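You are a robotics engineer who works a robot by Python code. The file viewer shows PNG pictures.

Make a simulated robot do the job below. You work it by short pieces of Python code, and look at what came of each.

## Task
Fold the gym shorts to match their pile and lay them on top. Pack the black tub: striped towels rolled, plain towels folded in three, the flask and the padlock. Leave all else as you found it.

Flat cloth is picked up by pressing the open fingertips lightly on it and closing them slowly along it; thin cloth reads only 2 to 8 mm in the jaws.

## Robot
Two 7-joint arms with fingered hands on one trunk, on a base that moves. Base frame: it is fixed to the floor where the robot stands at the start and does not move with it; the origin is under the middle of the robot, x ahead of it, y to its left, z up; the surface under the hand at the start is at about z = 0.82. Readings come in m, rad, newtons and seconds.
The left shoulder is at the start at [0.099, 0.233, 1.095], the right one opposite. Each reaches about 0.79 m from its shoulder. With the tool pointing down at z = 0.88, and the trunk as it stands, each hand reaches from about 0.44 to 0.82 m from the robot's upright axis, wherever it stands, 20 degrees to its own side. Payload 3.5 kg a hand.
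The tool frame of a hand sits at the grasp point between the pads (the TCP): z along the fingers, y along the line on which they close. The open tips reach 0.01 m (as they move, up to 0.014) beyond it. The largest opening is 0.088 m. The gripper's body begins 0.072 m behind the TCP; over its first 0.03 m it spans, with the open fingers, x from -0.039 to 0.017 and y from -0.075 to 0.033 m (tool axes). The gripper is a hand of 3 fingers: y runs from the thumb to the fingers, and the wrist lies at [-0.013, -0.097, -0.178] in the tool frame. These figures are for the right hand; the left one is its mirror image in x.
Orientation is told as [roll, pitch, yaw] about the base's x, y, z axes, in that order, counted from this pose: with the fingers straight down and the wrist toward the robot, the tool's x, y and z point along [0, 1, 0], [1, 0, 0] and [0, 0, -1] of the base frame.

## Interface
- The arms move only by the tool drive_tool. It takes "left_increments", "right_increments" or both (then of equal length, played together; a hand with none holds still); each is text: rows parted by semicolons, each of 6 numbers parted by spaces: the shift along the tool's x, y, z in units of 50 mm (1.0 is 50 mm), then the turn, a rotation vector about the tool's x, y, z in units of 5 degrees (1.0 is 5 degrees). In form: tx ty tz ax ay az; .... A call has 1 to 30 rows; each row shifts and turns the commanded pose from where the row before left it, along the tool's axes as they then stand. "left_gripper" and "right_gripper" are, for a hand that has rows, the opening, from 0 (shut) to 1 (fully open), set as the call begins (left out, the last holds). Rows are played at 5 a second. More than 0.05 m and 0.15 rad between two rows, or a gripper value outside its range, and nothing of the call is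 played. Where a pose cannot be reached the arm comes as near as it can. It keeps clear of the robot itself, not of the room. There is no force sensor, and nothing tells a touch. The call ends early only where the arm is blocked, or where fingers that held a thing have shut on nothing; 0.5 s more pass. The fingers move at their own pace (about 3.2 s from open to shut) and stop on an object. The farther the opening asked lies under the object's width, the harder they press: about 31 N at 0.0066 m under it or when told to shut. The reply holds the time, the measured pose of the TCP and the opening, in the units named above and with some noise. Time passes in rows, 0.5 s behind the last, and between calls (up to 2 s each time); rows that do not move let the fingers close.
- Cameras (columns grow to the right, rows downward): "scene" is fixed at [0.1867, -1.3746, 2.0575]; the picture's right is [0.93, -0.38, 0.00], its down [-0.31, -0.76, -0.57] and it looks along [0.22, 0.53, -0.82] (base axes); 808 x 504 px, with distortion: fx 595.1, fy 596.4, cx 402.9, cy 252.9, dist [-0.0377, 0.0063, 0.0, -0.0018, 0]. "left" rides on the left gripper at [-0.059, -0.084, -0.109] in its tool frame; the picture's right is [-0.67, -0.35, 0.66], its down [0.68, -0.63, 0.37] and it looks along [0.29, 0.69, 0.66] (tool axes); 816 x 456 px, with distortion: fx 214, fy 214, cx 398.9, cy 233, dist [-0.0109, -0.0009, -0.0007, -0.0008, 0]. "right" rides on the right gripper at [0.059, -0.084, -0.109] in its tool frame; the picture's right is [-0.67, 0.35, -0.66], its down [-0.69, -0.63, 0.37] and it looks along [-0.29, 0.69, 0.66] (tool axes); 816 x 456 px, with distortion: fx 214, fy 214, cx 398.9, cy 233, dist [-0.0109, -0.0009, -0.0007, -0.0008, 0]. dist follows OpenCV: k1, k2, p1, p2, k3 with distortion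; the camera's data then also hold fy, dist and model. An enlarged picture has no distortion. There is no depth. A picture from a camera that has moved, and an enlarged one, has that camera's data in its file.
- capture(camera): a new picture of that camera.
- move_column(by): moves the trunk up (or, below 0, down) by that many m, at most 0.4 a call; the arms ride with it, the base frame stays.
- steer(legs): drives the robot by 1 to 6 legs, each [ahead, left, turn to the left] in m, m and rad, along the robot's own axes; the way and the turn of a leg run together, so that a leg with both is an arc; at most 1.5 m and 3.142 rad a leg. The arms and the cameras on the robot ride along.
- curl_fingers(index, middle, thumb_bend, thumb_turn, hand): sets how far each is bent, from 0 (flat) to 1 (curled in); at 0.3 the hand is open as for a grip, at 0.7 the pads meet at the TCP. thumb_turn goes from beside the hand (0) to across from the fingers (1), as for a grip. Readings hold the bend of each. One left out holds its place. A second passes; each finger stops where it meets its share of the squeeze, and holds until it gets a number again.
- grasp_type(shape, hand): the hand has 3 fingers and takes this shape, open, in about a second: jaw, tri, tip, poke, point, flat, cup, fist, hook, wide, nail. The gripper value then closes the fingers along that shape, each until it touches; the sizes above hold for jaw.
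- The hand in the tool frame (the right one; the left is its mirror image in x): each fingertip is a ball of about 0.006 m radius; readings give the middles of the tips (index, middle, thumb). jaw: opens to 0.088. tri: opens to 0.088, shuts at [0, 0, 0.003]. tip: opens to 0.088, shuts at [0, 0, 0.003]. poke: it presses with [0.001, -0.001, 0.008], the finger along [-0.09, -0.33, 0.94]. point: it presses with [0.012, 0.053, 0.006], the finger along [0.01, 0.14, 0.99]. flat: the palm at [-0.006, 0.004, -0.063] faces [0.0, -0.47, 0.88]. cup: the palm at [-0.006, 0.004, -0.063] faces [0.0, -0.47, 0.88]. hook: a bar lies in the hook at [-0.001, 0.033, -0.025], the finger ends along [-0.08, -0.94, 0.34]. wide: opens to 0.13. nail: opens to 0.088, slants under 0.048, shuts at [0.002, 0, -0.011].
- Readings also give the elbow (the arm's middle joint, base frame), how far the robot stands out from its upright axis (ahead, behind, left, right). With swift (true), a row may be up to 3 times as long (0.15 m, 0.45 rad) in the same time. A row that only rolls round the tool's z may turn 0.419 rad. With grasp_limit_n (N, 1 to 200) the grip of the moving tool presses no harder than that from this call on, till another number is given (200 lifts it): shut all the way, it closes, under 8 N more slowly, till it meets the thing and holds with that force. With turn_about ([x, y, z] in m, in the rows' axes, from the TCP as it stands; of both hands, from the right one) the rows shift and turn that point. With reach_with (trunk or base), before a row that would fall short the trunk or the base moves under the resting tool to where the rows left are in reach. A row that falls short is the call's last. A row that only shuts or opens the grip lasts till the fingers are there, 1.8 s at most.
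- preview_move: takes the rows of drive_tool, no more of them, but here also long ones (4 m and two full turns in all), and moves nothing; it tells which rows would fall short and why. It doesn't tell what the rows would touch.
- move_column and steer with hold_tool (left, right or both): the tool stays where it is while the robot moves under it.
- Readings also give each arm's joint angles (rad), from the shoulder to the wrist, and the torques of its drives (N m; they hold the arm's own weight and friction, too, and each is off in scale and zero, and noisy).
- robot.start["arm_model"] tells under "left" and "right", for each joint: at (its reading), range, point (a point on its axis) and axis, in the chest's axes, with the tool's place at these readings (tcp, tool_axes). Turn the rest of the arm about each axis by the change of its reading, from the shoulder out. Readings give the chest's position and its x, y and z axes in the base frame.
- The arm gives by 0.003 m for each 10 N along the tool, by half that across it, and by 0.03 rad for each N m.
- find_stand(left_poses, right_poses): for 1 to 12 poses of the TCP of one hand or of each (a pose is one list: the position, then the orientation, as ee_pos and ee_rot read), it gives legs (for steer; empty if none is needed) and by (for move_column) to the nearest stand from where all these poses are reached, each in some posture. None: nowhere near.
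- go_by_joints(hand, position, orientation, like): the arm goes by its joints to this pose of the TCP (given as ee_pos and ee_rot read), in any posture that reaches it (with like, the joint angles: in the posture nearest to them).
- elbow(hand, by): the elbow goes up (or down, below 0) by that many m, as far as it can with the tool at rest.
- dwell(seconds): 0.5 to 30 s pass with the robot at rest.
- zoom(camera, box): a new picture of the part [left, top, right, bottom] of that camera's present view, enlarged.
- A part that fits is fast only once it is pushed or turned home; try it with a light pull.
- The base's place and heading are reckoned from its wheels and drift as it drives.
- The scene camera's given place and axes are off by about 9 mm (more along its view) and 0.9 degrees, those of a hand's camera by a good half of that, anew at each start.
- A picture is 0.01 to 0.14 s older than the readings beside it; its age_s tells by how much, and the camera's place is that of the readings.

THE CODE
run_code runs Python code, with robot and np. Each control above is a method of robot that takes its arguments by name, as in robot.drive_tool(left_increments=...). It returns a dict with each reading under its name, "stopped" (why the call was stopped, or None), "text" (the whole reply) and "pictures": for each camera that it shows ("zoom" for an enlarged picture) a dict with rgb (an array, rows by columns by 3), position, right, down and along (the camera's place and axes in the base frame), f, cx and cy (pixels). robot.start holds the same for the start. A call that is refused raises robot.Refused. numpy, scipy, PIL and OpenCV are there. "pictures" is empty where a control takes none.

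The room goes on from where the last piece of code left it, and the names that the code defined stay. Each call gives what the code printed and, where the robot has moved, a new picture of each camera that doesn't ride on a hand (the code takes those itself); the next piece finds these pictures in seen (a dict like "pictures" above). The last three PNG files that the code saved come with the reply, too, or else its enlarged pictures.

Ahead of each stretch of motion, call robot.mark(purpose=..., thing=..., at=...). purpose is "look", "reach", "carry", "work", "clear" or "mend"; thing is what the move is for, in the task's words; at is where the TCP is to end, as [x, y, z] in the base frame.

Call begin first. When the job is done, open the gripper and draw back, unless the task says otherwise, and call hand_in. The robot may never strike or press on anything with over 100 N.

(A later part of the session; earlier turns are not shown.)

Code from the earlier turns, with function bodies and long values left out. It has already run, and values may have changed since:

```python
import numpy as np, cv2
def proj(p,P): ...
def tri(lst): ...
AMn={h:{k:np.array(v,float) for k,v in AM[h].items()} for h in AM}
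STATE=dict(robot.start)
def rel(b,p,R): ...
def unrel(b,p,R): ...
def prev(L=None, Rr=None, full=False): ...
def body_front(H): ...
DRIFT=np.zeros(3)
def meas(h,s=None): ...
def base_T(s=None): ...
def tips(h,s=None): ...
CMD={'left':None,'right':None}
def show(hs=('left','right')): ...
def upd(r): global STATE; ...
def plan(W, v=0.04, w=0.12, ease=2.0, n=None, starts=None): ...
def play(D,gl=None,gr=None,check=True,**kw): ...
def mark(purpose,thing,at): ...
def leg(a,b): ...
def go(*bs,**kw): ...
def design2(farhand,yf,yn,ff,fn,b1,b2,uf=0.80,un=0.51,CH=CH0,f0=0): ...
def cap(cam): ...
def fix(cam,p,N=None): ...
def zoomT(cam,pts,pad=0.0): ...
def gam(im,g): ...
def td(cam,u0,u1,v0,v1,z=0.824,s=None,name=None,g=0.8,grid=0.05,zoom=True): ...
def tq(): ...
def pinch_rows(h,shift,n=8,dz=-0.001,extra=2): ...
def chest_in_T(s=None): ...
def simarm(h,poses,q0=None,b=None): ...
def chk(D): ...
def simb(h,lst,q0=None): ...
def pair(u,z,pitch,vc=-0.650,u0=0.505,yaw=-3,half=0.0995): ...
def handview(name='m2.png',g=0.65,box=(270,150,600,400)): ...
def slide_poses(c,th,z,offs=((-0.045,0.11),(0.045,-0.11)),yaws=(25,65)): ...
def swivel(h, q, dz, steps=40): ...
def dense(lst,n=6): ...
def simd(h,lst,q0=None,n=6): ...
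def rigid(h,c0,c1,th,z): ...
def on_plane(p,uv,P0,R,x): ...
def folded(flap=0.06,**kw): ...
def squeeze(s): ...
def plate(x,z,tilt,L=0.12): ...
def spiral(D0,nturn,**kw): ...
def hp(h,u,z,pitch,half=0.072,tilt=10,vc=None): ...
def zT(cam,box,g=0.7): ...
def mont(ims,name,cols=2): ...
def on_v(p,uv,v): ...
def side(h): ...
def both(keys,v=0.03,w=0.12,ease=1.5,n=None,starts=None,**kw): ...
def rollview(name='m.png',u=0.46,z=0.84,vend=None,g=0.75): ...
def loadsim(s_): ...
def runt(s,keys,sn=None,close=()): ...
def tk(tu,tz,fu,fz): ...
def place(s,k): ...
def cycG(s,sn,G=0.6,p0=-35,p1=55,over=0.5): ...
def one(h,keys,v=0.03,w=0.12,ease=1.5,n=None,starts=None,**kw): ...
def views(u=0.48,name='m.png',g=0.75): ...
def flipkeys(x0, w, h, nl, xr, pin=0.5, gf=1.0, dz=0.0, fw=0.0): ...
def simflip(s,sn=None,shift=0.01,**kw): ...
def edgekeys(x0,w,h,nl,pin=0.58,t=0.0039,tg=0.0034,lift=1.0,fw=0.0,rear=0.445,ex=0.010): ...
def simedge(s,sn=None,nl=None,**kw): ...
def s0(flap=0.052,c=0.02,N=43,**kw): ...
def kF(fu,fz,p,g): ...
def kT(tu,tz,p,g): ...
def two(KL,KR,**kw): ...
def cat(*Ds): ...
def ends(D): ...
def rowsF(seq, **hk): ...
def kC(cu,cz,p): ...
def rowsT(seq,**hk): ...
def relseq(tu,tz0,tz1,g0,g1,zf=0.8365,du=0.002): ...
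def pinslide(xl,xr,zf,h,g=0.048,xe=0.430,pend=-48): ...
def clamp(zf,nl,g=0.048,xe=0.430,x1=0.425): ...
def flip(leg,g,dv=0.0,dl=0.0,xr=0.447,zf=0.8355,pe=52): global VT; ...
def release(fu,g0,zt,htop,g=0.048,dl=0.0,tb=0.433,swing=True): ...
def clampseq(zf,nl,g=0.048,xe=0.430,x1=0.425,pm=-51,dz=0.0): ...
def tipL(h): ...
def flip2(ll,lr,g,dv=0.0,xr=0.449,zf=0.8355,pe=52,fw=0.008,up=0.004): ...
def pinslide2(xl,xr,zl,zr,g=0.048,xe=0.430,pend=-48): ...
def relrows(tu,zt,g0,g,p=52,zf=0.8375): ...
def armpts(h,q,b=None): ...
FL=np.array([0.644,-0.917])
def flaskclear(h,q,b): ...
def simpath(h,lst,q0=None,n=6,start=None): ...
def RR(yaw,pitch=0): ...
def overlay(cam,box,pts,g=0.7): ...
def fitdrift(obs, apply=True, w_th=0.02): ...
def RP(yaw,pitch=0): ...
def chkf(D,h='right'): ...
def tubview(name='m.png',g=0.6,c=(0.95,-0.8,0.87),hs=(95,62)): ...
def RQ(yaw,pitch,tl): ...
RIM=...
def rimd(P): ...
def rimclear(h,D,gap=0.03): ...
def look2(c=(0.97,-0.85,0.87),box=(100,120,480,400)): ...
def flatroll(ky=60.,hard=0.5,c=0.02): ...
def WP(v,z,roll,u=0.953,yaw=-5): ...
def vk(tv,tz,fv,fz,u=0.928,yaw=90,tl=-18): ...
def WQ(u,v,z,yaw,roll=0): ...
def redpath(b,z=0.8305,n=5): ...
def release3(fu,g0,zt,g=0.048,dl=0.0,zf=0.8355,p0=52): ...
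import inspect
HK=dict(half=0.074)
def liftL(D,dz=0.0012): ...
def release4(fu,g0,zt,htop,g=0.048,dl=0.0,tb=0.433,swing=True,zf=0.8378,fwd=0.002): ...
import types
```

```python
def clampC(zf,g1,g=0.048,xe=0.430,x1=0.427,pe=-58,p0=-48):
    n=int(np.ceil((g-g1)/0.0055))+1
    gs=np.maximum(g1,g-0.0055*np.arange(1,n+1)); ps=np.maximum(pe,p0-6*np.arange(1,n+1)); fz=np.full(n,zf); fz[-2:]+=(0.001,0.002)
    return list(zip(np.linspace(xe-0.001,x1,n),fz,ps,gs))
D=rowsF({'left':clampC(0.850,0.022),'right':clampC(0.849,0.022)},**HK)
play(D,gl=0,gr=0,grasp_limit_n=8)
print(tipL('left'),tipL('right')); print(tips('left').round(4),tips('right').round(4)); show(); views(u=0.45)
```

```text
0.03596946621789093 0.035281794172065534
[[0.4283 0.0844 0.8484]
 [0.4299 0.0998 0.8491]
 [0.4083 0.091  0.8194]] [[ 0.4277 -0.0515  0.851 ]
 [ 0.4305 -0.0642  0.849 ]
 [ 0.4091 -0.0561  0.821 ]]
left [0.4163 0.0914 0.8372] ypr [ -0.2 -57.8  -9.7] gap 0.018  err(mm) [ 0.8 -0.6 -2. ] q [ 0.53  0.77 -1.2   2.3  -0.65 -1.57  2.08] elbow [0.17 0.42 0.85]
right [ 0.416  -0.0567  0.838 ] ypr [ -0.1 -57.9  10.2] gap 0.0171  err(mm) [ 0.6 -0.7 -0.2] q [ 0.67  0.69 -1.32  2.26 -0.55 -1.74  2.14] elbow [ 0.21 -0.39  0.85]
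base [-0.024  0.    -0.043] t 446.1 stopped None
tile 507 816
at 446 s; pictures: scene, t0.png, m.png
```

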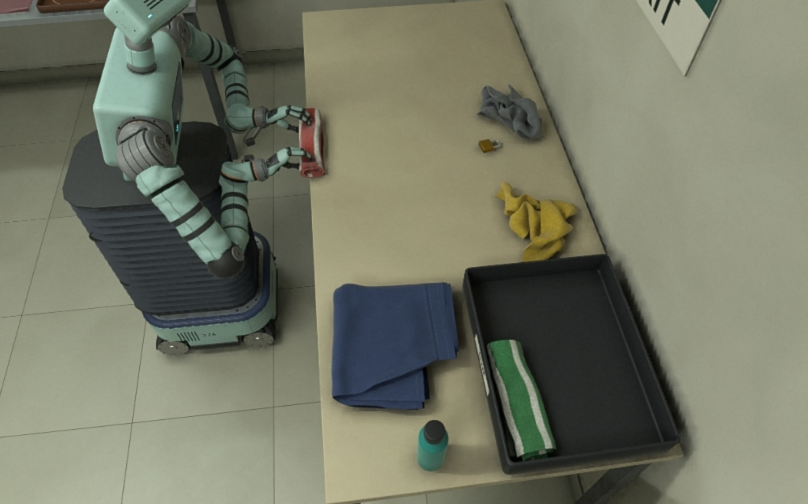

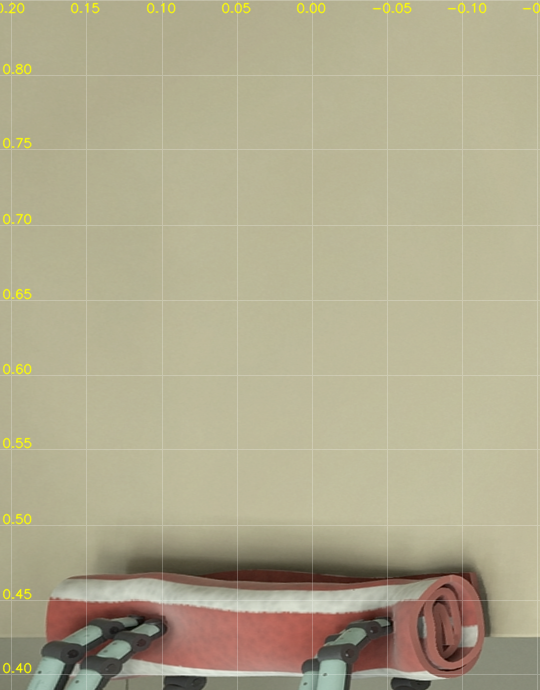

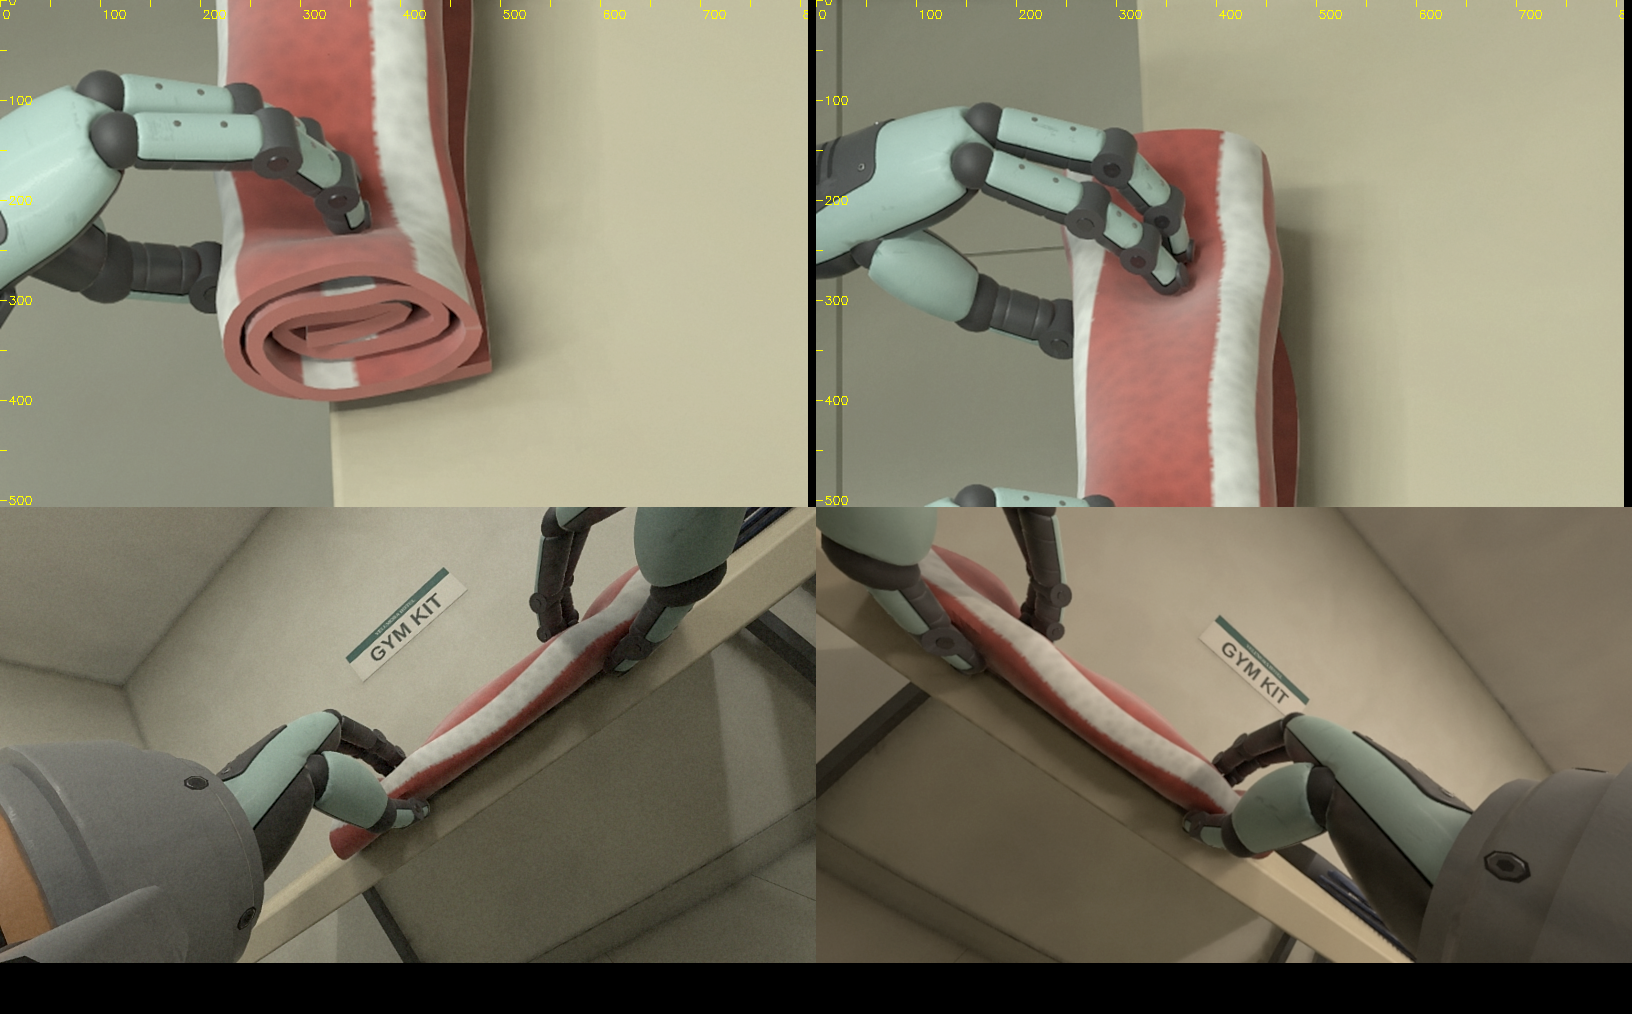

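```python
D=both([kC(0.420,0.875,-54),kC(0.50,0.95,-45),kC(0.70,0.99,-38)],v=0.04,w=0.12,ease=2)
chk(D)
B=(0.18,-0.60,-3); VC=-0.656
def TP(h,u,z,p,vc=None,**k): return hp(h,*kC(u,z,p),vc=VC if vc is None else vc,**k)
for u in (0.99,1.0,1.01,1.02,1.03):
    print(u,prev(*[[hp(h,*kC(0.70,0.99,-38)),(B,*TP(h,u,0.92,-38)),(B,*TP(h,u,0.865,-35))] for h in ('left','right')])[:330])
```

```text
left n 11 ikerr 0.000 low elbow [0.18 0.4  0.84] low wrist [0.22 0.14 0.86] low cam [0.27 0.05 0.84] end q [ 1.2   0.61 -0.61  1.59  0.48 -1.2   1.34] end elbow [0.34 0.34 0.97]
right n 11 ikerr 0.000 low elbow [ 0.21 -0.39  0.86] low wrist [ 0.22 -0.1   0.86] low cam [ 0.27 -0.02  0.84] end q [ 1.33  0.63 -0.81  1.55  0.49 -1.21  1.53] end elbow [ 0.35 -0.32  1.  ]
every row is in reach
0.99 every row is in reach
1.0 every row is in reach
1.01 every row is in reach
1.02 every row is in reach
1.03 left hand would fall short: row 3 (row 3: the arm is stretched; short by 0.019 m and 0.017 rad; the last pose is in reach with the trunk moved by -0.1 m; with reach_with the robot looks for a place from which the rows are in reach) | right hand would fall short: row 3 (row 3: the arm is stretched; short by 0.028 m and 0.035 rad;
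at 446 s; pictures: scene
```

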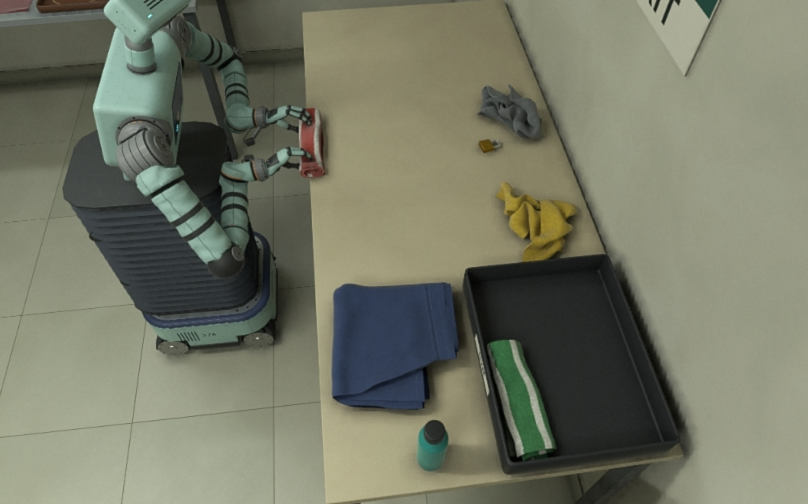

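```python
mark('carry','red striped towel',(1.0,VC,0.865))
b0=base_T()
W={h:[hp(h,*kC(0.420,0.875,-54)),hp(h,*kC(0.50,0.945,-46)),unrel(b0,*rel(B,*TP(h,1.0,0.97,-40)))] for h in ('left','right')}
D=plan(W,v=[0.02,0.035,0.045],w=0.12,ease=2)
play(D); show(); print(tipL('left'),tipL('right'))
for h in ('left','right'): print(h,armpts(h,STATE[h+'_joint angles'],B).round(3), flaskclear(h,np.array(STATE[h+'_joint angles']),B))
p=cap('scene'); c=proj(p,meas('right')[0])[0]
Z1,a=zT('scene',[int(c[0]-60),int(c[1]-45),int(c[0]+60),int(c[1]+30)],0.75)
mont([a,gam(cap('left')['rgb'],0.75),gam(cap('right')['rgb'],0.75)],'m.png')
```

```text
left [0.7928 0.0584 0.9686] ypr [  2.9 -39.8 -10. ] gap 0.0145  err(mm) [ 0.8 -2.  -3.7] q [ 1.47  0.46 -0.87  0.99  0.3  -0.84  1.46] elbow [0.37 0.26 1.02]
right [ 0.8008 -0.0872  0.9699] ypr [  3.  -39.8  10.1] gap 0.0142  err(mm) [ 1.1  0.2 -2.4] q [ 1.51  0.59 -1.01  0.98  0.43 -0.61  1.38] elbow [ 0.37 -0.29  1.04]
base [-0.024  0.    -0.043] t 450.2 stopped None
0.02681594674815712 0.028652443176804203
left [[ 0.27  -0.429  1.076]
 [ 0.296 -0.368  1.088]
 [ 0.382 -0.357  1.064]
 [ 0.59  -0.356  1.017]
 [ 0.674 -0.403  1.018]
 [ 0.811 -0.539  1.042]
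 [ 0.864 -0.546  1.03 ]] 0.3372597669156604
right [[ 0.252 -0.774  1.076]
 [ 0.272 -0.837  1.089]
 [ 0.355 -0.868  1.072]
 [ 0.56  -0.912  1.038]
 [ 0.652 -0.883  1.035]
 [ 0.811 -0.772  1.044]
 [ 0.864 -0.764  1.032]] -0.0024460289064112753
tile 507 816
at 450 s; pictures: scene, m.png
```

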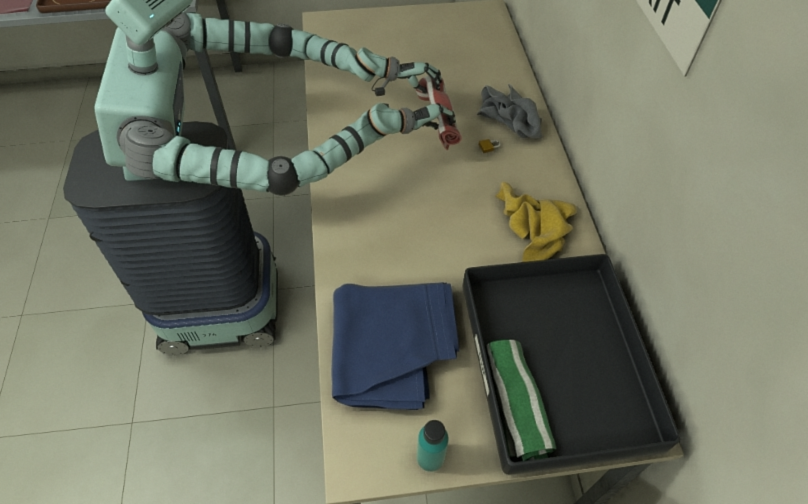

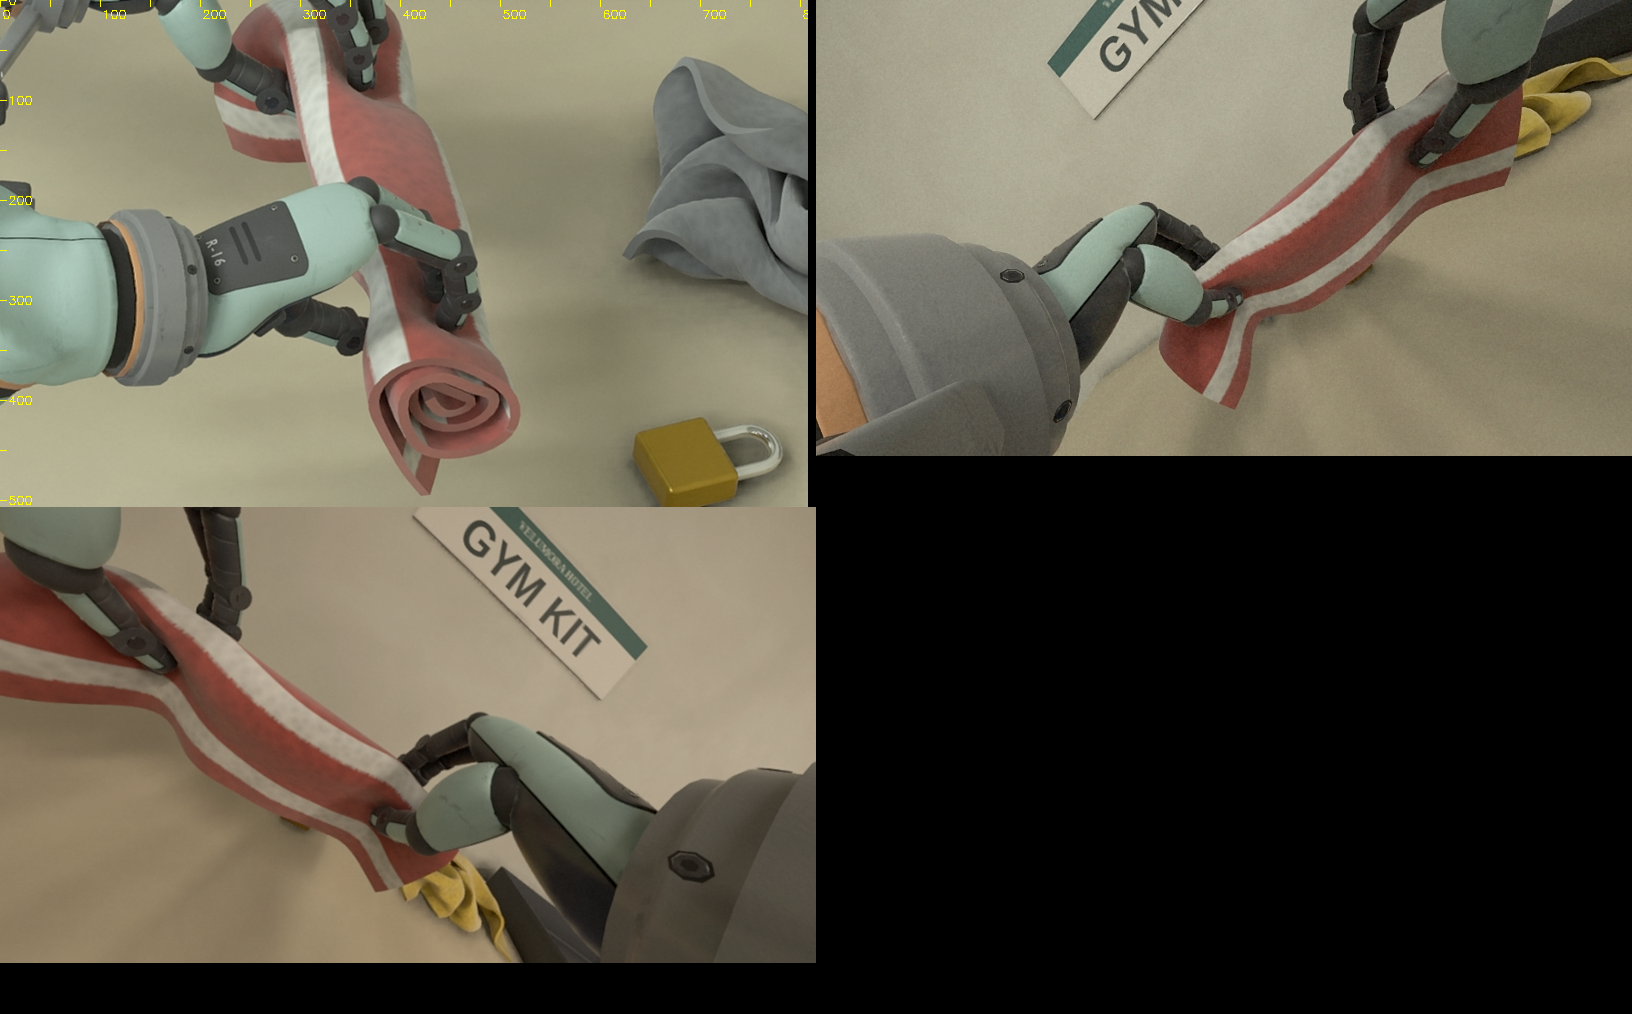

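```python
q=np.array(STATE['right_joint angles'])
for dz in (0.08,0.12,0.16):
    q1=swivel('right',q,dz); print(dz,q1.round(2),armpts('right',q1,B)[3].round(3),round(flaskclear('right',q1,B),3))
    simpath('right',[(B,*TP('right',1.02,0.90,-38)),(B,*TP('right',0.97,0.865,-34)),(B,*TP('right',0.95,0.85,-15)),(B,*TP('right',0.92,0.89,-10))],q0=q1,start=(B,*TP('right',1.0,0.97,-40)))
simpath('left',[(B,*TP('left',1.02,0.90,-38)),(B,*TP('left',0.97,0.865,-34)),(B,*TP('left',0.95,0.85,-15)),(B,*TP('left',0.92,0.89,-10))],start=(B,*TP('left',1.0,0.97,-40)))
```

```text
0.08 [ 1.81  0.65 -1.72  0.99  0.37 -0.51  2.05] [ 0.567 -0.905  1.116] 0.05
r [ 1.02 -0.73  0.9 ] [ 1.68  0.45 -1.71  0.61  0.22 -0.3   2.06] err 0.000 elbow [ 0.57 -0.86  1.06] wrist [ 0.84 -0.77  0.98] flask 0.02
r [ 0.97 -0.73  0.87] [ 1.64  0.63 -1.68  1.03  0.26 -0.56  2.12] err 0.000 elbow [ 0.56 -0.91  1.06] wrist [ 0.79 -0.77  0.96] flask -0.01
r [ 0.95 -0.73  0.85] [ 1.92  0.52 -2.2   0.92  1.35 -0.29  1.5 ] err 0.000 elbow [ 0.57 -0.87  1.12] wrist [ 0.81 -0.77  0.99] flask -0.00
r [ 0.92 -0.73  0.89] [ 2.04  0.63 -2.19  1.12  1.59 -0.4   1.36] err 0.000 elbow [ 0.56 -0.89  1.17] wrist [ 0.79 -0.77  1.05] flask 0.05
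0.12 [ 2.    0.57 -2.17  0.98  0.26 -0.46  2.56] [ 0.567 -0.874  1.156] 0.078
r [ 1.02 -0.73  0.9 ] [ 1.79  0.4  -2.13  0.6   0.11 -0.29  2.57] err 0.000 elbow [ 0.57 -0.84  1.08] wrist [ 0.84 -0.77  0.98] flask 0.04
r [ 0.97 -0.73  0.87] [ 1.84  0.56 -2.13  1.02  0.19 -0.54  2.61] err 0.000 elbow [ 0.57 -0.88  1.11] wrist [ 0.79 -0.77  0.96] flask 0.02
r [ 0.95 -0.73  0.85] [ 2.02  0.41 -2.54  0.92  1.39 -0.11  1.69] err 0.000 elbow [ 0.57 -0.83  1.14] wrist [ 0.81 -0.77  0.99] flask 0.03
r [ 0.92 -0.73  0.89] [ 2.13  0.55 -2.41  1.12  1.75 -0.26  1.31] err 0.000 elbow [ 0.56 -0.86  1.19] wrist [ 0.79 -0.77  1.05] flask 0.07
0.16 [ 2.11  0.47 -2.5   0.97  0.15 -0.44  2.99] [ 0.565 -0.841  1.175] 0.096
r [ 1.02 -0.73  0.9 ] [ 1.86  0.34 -2.44  0.6   0.03 -0.29  2.97] err 0.000 elbow [ 0.57 -0.83  1.09] wrist [ 0.84 -0.77  0.98] flask 0.05
r [ 0.97 -0.73  0.87] [ 1.95  0.46 -2.43  1.02  0.14 -0.53  2.97] err 0.000 elbow [ 0.57 -0.85  1.13] wrist [ 0.79 -0.77  0.96] flask 0.04
r [ 0.95 -0.73  0.85] [ 2.02  0.41 -2.54  0.92  1.39 -0.11  1.69] err 0.000 elbow [ 0.57 -0.83  1.14] wrist [ 0.81 -0.77  0.99] flask 0.05
r [ 0.92 -0.73  0.89] [ 2.13  0.55 -2.41  1.12  1.75 -0.26  1.31] err 0.000 elbow [ 0.56 -0.86  1.19] wrist [ 0.79 -0.77  1.05] flask 0.07
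l [ 1.02 -0.58  0.9 ] [ 1.48  0.32 -0.93  0.63  0.14 -0.57  1.5 ] err 0.000 elbow [ 0.59 -0.4   1.01] wrist [ 0.84 -0.54  0.98] flask 0.34
l [ 0.97 -0.58  0.87] [ 1.31  0.42 -0.9   1.02  0.22 -0.84  1.54] err 0.000 elbow [ 0.57 -0.35  0.97] wrist [ 0.79 -0.54  0.96] flask 0.33
l [ 0.95 -0.58  0.85] [ 1.41  0.41 -0.88  0.93  0.77 -1.02  1.27] err 0.000 elbow [ 0.58 -0.36  0.99] wrist [ 0.81 -0.54  0.99] flask 0.33
l [ 0.92 -0.58  0.89] [ 1.42  0.48 -0.82  1.12  0.95 -1.29  1.33] err 0.000 elbow [ 0.59 -0.34  1.01] wrist [ 0.79 -0.54  1.05] flask 0.33
at 450 s; pictures: none, as the robot has not moved
```

```python
for Bt in [(0.183,-0.565,-2),(0.18,-0.55,-4),(0.176,-0.53,-6),(0.185,-0.56,0)]:
    print(Bt,round(Bt[0]+body_front(Bt[2]),3))
    for u in (0.99,1.0,1.01,1.02):
        t=prev(*[[(Bt,*TP(h,u,0.97,-40)),(Bt,*TP(h,u,0.885,-38)),(Bt,*TP(h,u-0.04,0.862,-34))] for h in ('left','right')])
        print('  ',u,t[:110] if 'short' in t else 'ok')
    q1=swivel('right',q,0.14)
    simpath('right',[(Bt,*TP('right',1.0,0.89,-38)),(Bt,*TP('right',0.96,0.862,-34)),(Bt,*TP('right',0.95,0.85,-15))],q0=q1,start=(Bt,*TP('right',1.0,0.97,-40)))
```

```text
(0.183, -0.565, -2) 0.391
   0.99 ok
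   1.0 ok
   1.01 ok
   1.02 ok
r [ 1.   -0.73  0.89] [ 1.89  0.56 -2.32  0.93 -0.05 -0.48  2.97] err 0.000 elbow [ 0.58 -0.84  1.12] wrist [ 0.82 -0.77  0.97] flask 0.05
r [ 0.96 -0.73  0.86] [ 1.93  0.62 -2.35  1.16  0.04 -0.6   2.96] err 0.000 elbow [ 0.57 -0.86  1.13] wrist [ 0.78 -0.77  0.95] flask 0.04
r [ 0.95 -0.73  0.85] [ 2.02  0.52 -2.54  1.01  0.83 -0.09  2.17] err 0.000 elbow [ 0.58 -0.82  1.15] wrist [ 0.81 -0.77  0.99] flask 0.05
(0.18, -0.55, -4) 0.391
   0.99 ok
   1.0 ok
   1.01 ok
   1.02 ok
r [ 1.   -0.73  0.89] [ 1.85  0.52 -2.27  0.82 -0.14 -0.4   2.97] err 0.000 elbow [ 0.57 -0.83  1.1 ] wrist [ 0.82 -0.77  0.97] flask 0.05
r [ 0.96 -0.73  0.86] [ 1.9   0.59 -2.32  1.09 -0.02 -0.53  2.95] err 0.000 elbow [ 0.56 -0.85  1.13] wrist [ 0.78 -0.77  0.95] flask 0.04
r [ 0.95 -0.73  0.85] [ 1.97  0.51 -2.45  0.91  1.65 -0.09  1.28] err 0.000 elbow [ 0.57 -0.82  1.14] wrist [ 0.81 -0.77  0.99] flask 0.05
(0.176, -0.53, -6) 0.39
   0.99 ok
   1.0 ok
   1.01 ok
   1.02 left hand would fall short: row 2 (row 2: the arm is stretched; short by 0.011 m and 0.0 rad; another posture 
r [ 1.   -0.73  0.89] [ 1.78  0.48 -2.17  0.68 -0.3  -0.28  2.97] err 0.000 elbow [ 0.55 -0.82  1.08] wrist [ 0.82 -0.77  0.97] flask 0.05
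r [ 0.96 -0.73  0.86] [ 1.86  0.58 -2.26  0.99 -0.11 -0.44  2.93] err 0.000 elbow [ 0.55 -0.84  1.11] wrist [ 0.78 -0.77  0.95] flask 0.04
r [ 0.95 -0.73  0.85] [ 1.95  0.44 -2.54  0.79 -0.08  0.11  2.97] err 0.001 elbow [ 0.56 -0.8   1.12] wrist [ 0.81 -0.77  0.99] flask 0.05
(0.185, -0.56, 0) 0.39
   0.99 ok
   1.0 ok
   1.01 ok
   1.02 left hand would fall short: row 2 (row 2: the arm is stretched; short by 0.044 m and 0.017 rad; another postur
r [ 1.   -0.73  0.89] [ 1.89  0.64 -2.32  1.02 -0.05 -0.53  2.97] err 0.000 elbow [ 0.59 -0.85  1.13] wrist [ 0.82 -0.77  0.97] flask 0.05
r [ 0.96 -0.73  0.86] [ 1.93  0.7  -2.35  1.23  0.03 -0.63  2.96] err 0.000 elbow [ 0.58 -0.86  1.14] wrist [ 0.78 -0.77  0.95] flask 0.04
r [ 0.95 -0.73  0.85] [ 2.03  0.6  -2.54  1.09  0.53 -0.12  2.47] err 0.000 elbow [ 0.58 -0.83  1.16] wrist [ 0.81 -0.77  0.99] flask 0.05
at 450 s; pictures: scene
```

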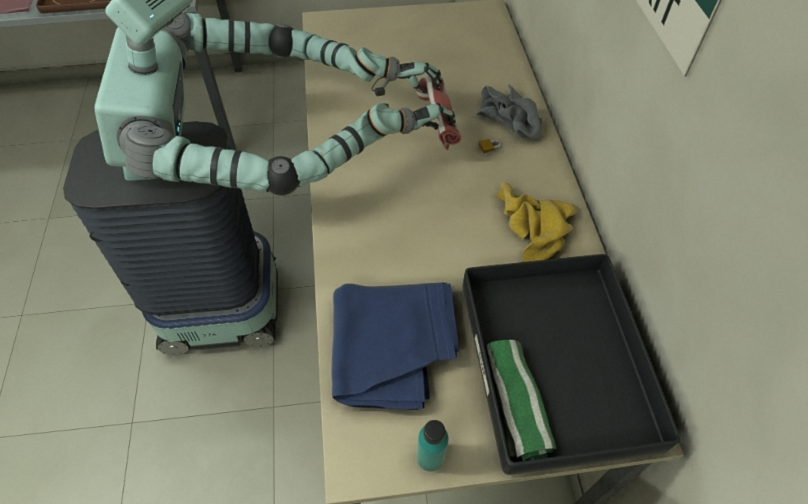

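```python
B=(0.177,-0.535,-6)
upd(robot.elbow(hand='right',by=0.115)); CMD['right']=None
q=np.array(STATE['right_joint angles']); print(q,armpts('right',q,B)[3].round(3),flaskclear('right',q,B))
assert flaskclear('right',q,B)>0.05
go((0.05,-0.42,-5),B); show(); print(tipL('left'),tipL('right'))
Z=tubview(c=(0.93,-0.68,0.9),hs=(110,70))
```

```text
[ 1.988  0.586 -2.135  0.986  0.271 -0.464  2.512] [ 0.548 -0.832  1.154] 0.09732798219293463
left [ 0.9958 -0.5533  0.9684] ypr [ -2.9 -39.8 -10. ] gap 0.0145  q [ 1.47  0.46 -0.87  0.99  0.3  -0.84  1.47] elbow [ 0.6  -0.31  1.02]
right [ 0.988  -0.6989  0.9698] ypr [ -2.5 -39.8  10. ] gap 0.0142  q [ 1.99  0.59 -2.13  0.99  0.26 -0.47  2.51] elbow [ 0.55 -0.83  1.15]
base [ 0.182 -0.529 -5.721] t 456.3 stopped None
0.026498396177882168 0.028655060635078083
tile 507 816
at 456 s; pictures: scene, m.png
```

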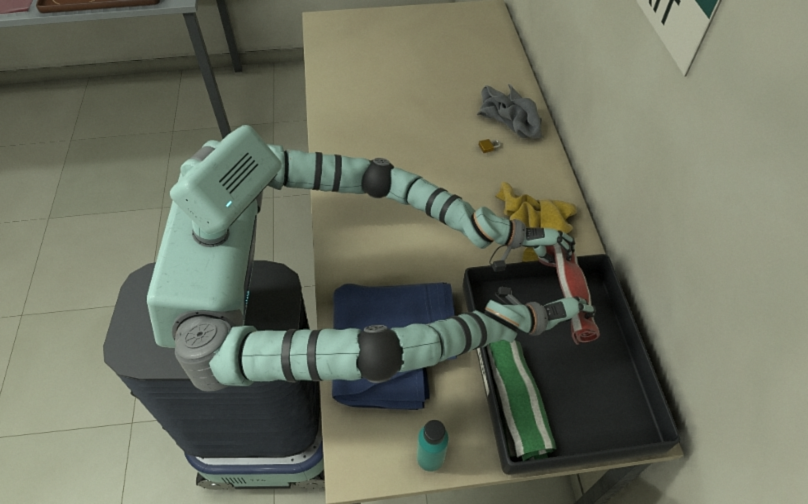

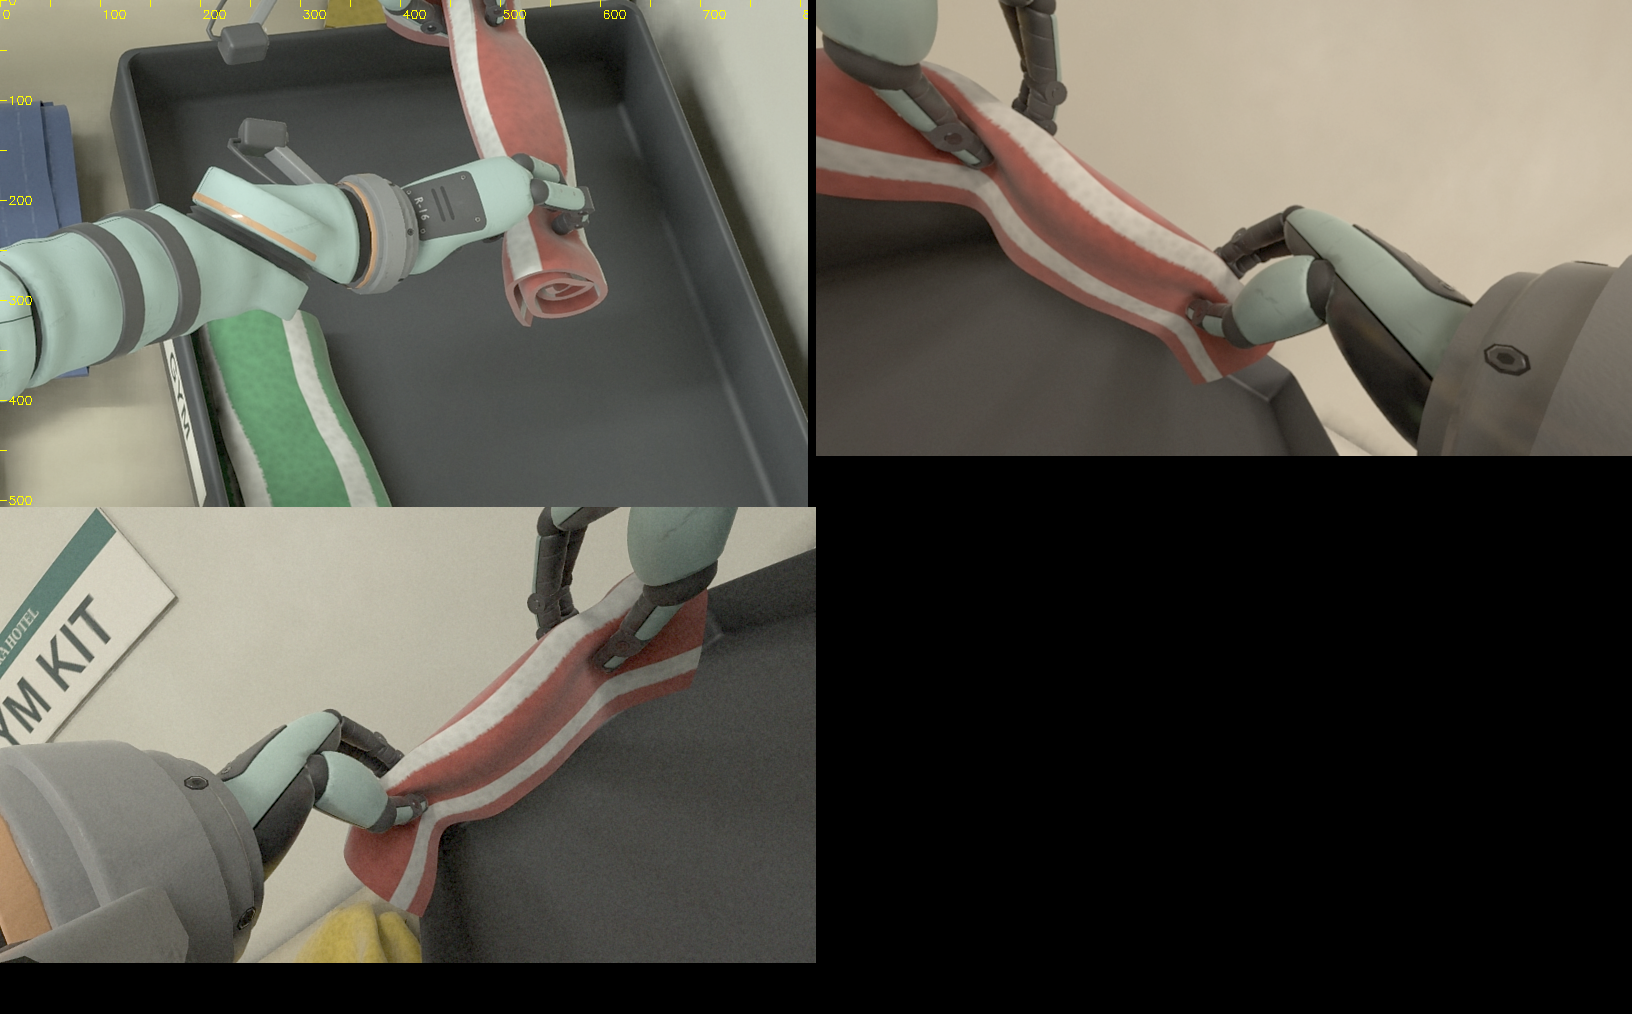

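```python
def rimpts(n=24):
    c=np.array([[0.792,-0.508],[1.138,-0.508],[1.138,-0.963],[0.792,-0.963],[0.792,-0.508]])
    return np.vstack([np.c_[np.linspace(a,b,n),np.full(n,0.888)] for a,b in zip(c[:-1],c[1:])])
def ovh(cam,pts,g=0.55):
    p=cap(cam); im=np.ascontiguousarray(gam(p['rgb'],g)); 
    o=np.array(p['position']); 
    for P,q in zip(pts,proj(p,np.array(pts))):
        if (P-o)@np.array(p['along'])>0.03 and -10<q[0]<830 and -10<q[1]<470: cv2.circle(im,(int(round(q[0])),int(round(q[1]))),2,(255,0,0),-1)
    return p,im
def campos(h):
    p,R=meas(h); return p+R@np.array([0.059 if h=='right' else -0.059,-0.084,-0.109])
p=cap('scene'); c=proj(p,[0.95,-0.63,0.96])[0]
ZS,a=overlay('scene',[int(c[0]-75),int(c[1]-50),int(c[0]+75),int(c[1]+48)],np.vstack([tips('left'),tips('right'),campos('left'),campos('right'),rimpts()]),0.6)
PL,b=ovh('left',rimpts()); PR,c_=ovh('right',rimpts())
mont([a,b,c_],'m.png')
```

```text
tile 507 816
at 459 s; pictures: m.png
```

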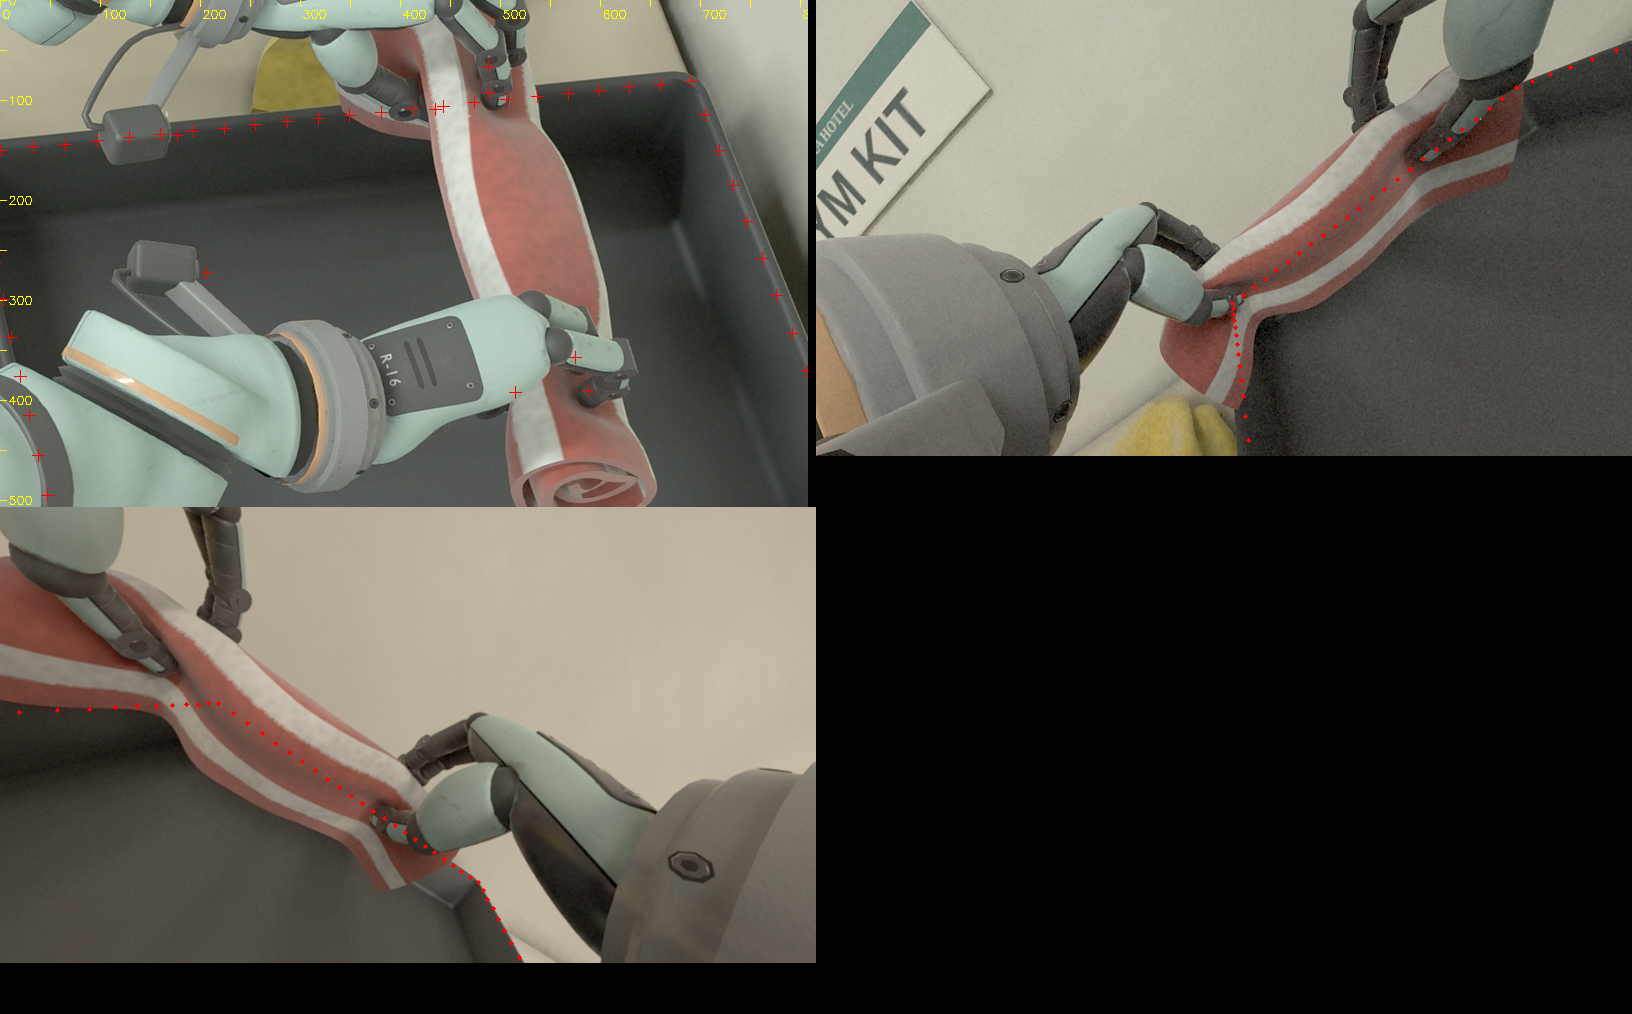

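```python
VC=-0.658; VT=VC
def tubchk(D,gap=0.02):
    if 'right' in D: chkf(D)
    for h in D: rimclear(h,D,gap)
def fc(): 
    c=flaskclear('right',np.array(STATE['right_joint angles']),None); print('flask clearance now %.3f'%c); return c
D=both([kC(1.008,0.945,-40),kC(1.012,0.89,-39)],v=0.025,w=0.1,ease=1.5)
tubchk(D); play(D); show(); fc()
def tv(c=(0.98,-0.68,0.87),hs=(80,52),g=0.6): return tubview(c=c,hs=hs,g=g)
Z=tv()
```

```text
flask clearance [0.09 0.05]
rim clearance cam,forearm,flange,fingers [0.069 0.038 0.037 0.057] [5 5 5 5]
rim clearance cam,forearm,flange,fingers [0.069 0.04  0.045 0.104] [5 5 5 5]
left [ 1.0115 -0.5855  0.8916] ypr [  0.  -39.   -9.9] gap 0.0145  err(mm) [ 1.4 -1.5 -0.7] q [ 1.52  0.18 -0.92  0.47 -0.03 -0.59  1.66] elbow [ 0.58 -0.39  1.01]
right [ 1.0125 -0.733   0.8911] ypr [ -0.1 -39.1  10.2] gap 0.0142  err(mm) [ 2.4 -1.  -1.2] q [ 1.64  0.47 -1.73  0.54 -0.29 -0.16  2.48] elbow [ 0.55 -0.82  1.05]
base [ 0.182 -0.528 -5.721] t 461.6 stopped None
flask clearance now 0.038
tile 507 816
at 462 s; pictures: scene, m.png
```

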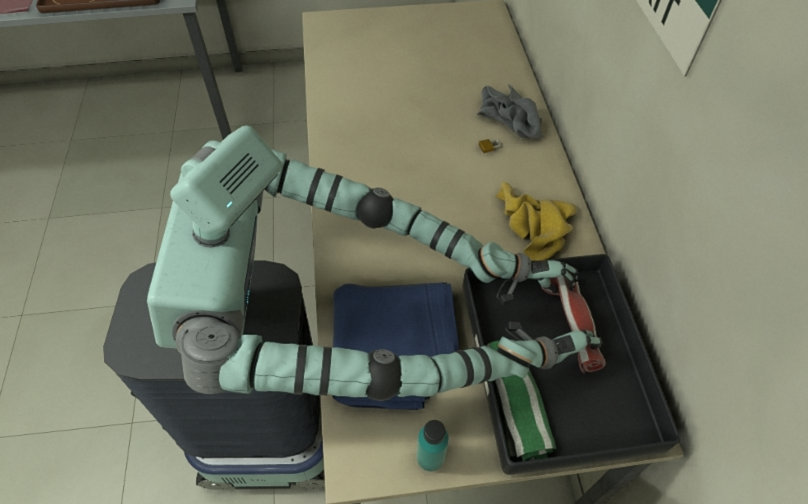

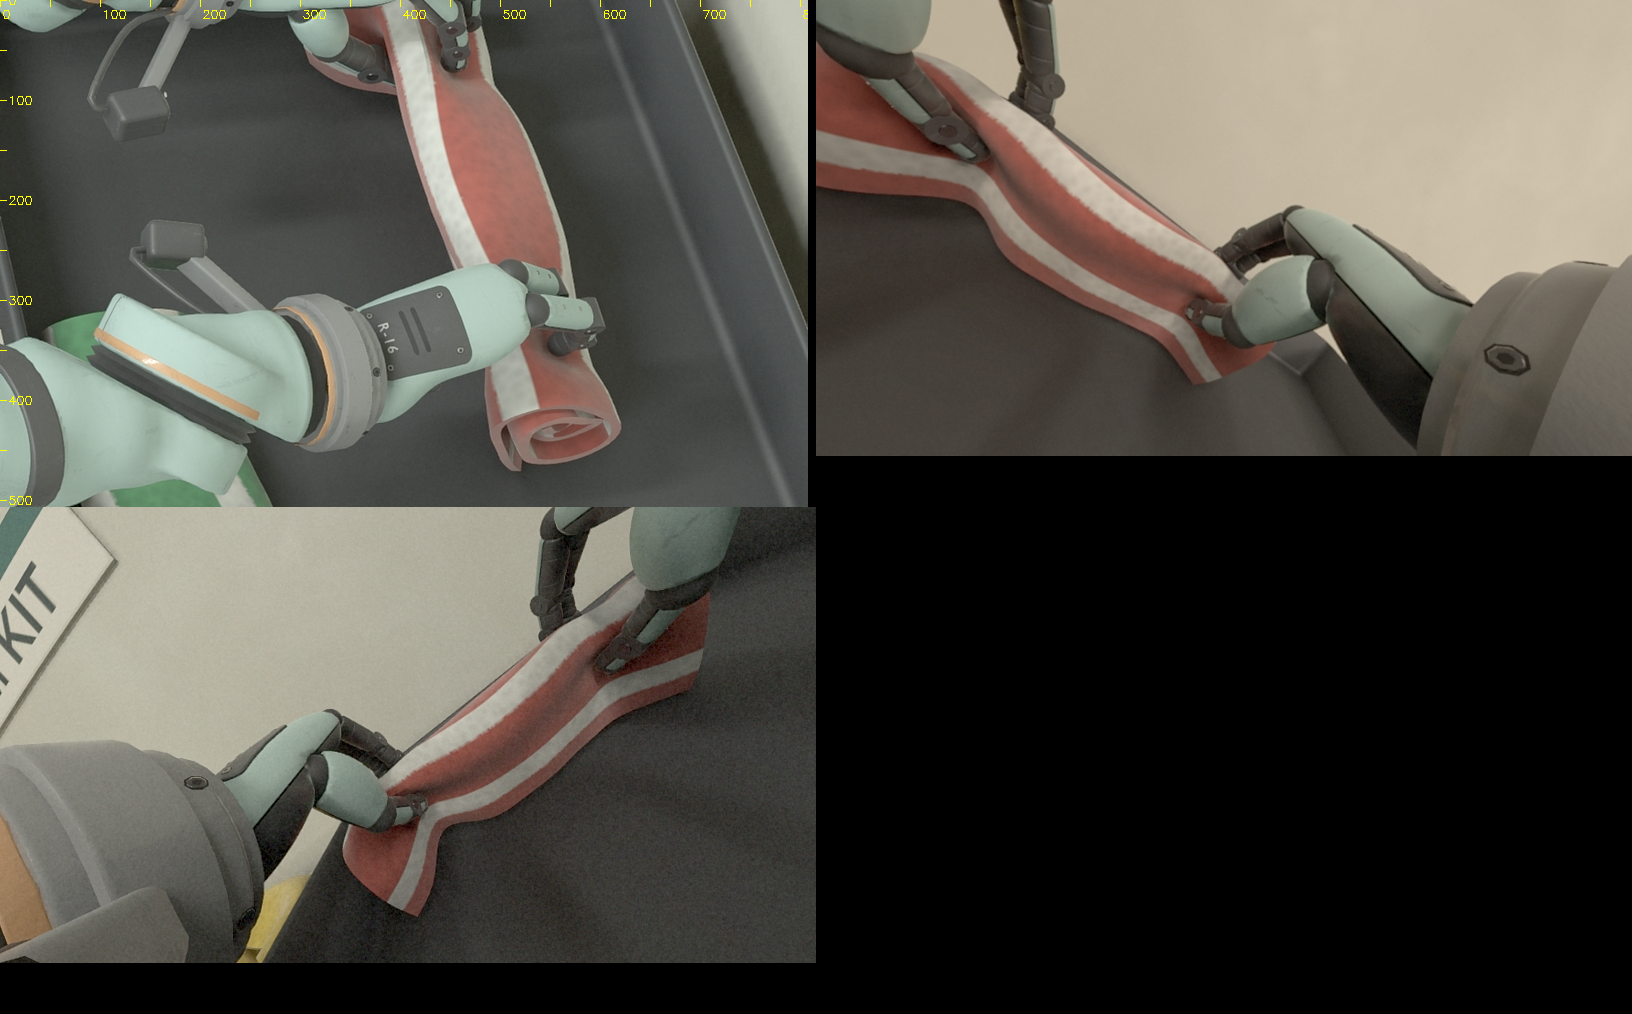

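```python
PL=cap('left'); PR=cap('right')
print(tri([(PR,(376,383)),(PL,(688,178)),(Z,(518,468))]))
print(tri([(PL,(418,407)),(Z,(306,55))]))
D=both([kC(1.008,0.877,-39),kC(0.985,0.867,-38),kC(0.96,0.858,-35)],v=0.012,w=0.1,ease=1.2)
tubchk(D)
for e in simarm('right',D['right']): print(e[0].round(2),e[2].round(3),round(flaskclear('right',e[0],None),3))
```

```text
(array([ 1.0165, -0.7728,  0.8277]), [0.0023, 0.002, 0.0007])
(array([ 0.9762, -0.5454,  0.8311]), [0.0012, 0.0012])
flask clearance [0.04 0.02 0.01]
rim clearance cam,forearm,flange,fingers [0.016 0.013 0.014 0.052] [6 4 6 6]
rim clearance cam,forearm,flange,fingers [0.016 0.013 0.014 0.095] [6 4 6 6]
[ 1.62  0.46 -1.7   0.51 -0.33 -0.15  2.48] [ 0.553 -0.816  1.042] 0.038
[ 1.61  0.48 -1.69  0.55 -0.33 -0.19  2.49] [ 0.551 -0.822  1.039] 0.033
[ 1.63  0.53 -1.75  0.68 -0.24 -0.27  2.48] [ 0.55  -0.838  1.048] 0.025
[ 1.64  0.59 -1.78  0.81 -0.17 -0.35  2.48] [ 0.547 -0.853  1.056] 0.017
[ 1.66  0.63 -1.81  0.9  -0.1  -0.39  2.46] [ 0.545 -0.862  1.065] 0.014
[ 1.67  0.66 -1.84  0.98 -0.04 -0.42  2.45] [ 0.543 -0.87   1.072] 0.012
[ 1.68  0.67 -1.86  1.01 -0.02 -0.44  2.45] [ 0.542 -0.873  1.075] 0.012
at 462 s; pictures: none, as the robot has not moved
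```

```python
c=CMD['right']; upd(robot.elbow(hand='right',by=0.04)); CMD['right']=None
print(np.round(STATE['right_joint angles'],2)); fc()
D=both([kC(1.004,0.882,-39),kC(0.978,0.874,-38)],v=0.012,w=0.1,ease=1.0)
tubchk(D); play(D); show(); fc(); Z=tv(c=(0.96,-0.65,0.87),hs=(95,60))
```

```text
[ 1.68  0.47 -1.87  0.54 -0.38 -0.18  2.73]
flask clearance now 0.042
flask clearance [0.04 0.03]
rim clearance cam,forearm,flange,fingers [0.033 0.02  0.024 0.056] [4 4 4 2]
rim clearance cam,forearm,flange,fingers [0.033 0.02  0.024 0.105] [4 4 4 0]
left [ 0.9759 -0.584   0.8769] ypr [  0.3 -38.  -10.3] gap 0.0145  err(mm) [-0.3 -0.   0.5] q [ 1.38  0.3  -0.91  0.87  0.05 -0.85  1.68] elbow [ 0.58 -0.34  0.98]
right [ 0.9731 -0.7314  0.8773] ypr [ -0.1 -37.8   9.9] gap 0.0142  err(mm) [-3.1  0.6  0.9] q [ 1.71  0.65 -1.88  0.96 -0.08 -0.44  2.54] elbow [ 0.54 -0.87  1.08]
base [ 0.182 -0.528 -5.713] t 463.8 stopped None
flask clearance now 0.020
tile 507 816
at 464 s; pictures: scene, m.png
```

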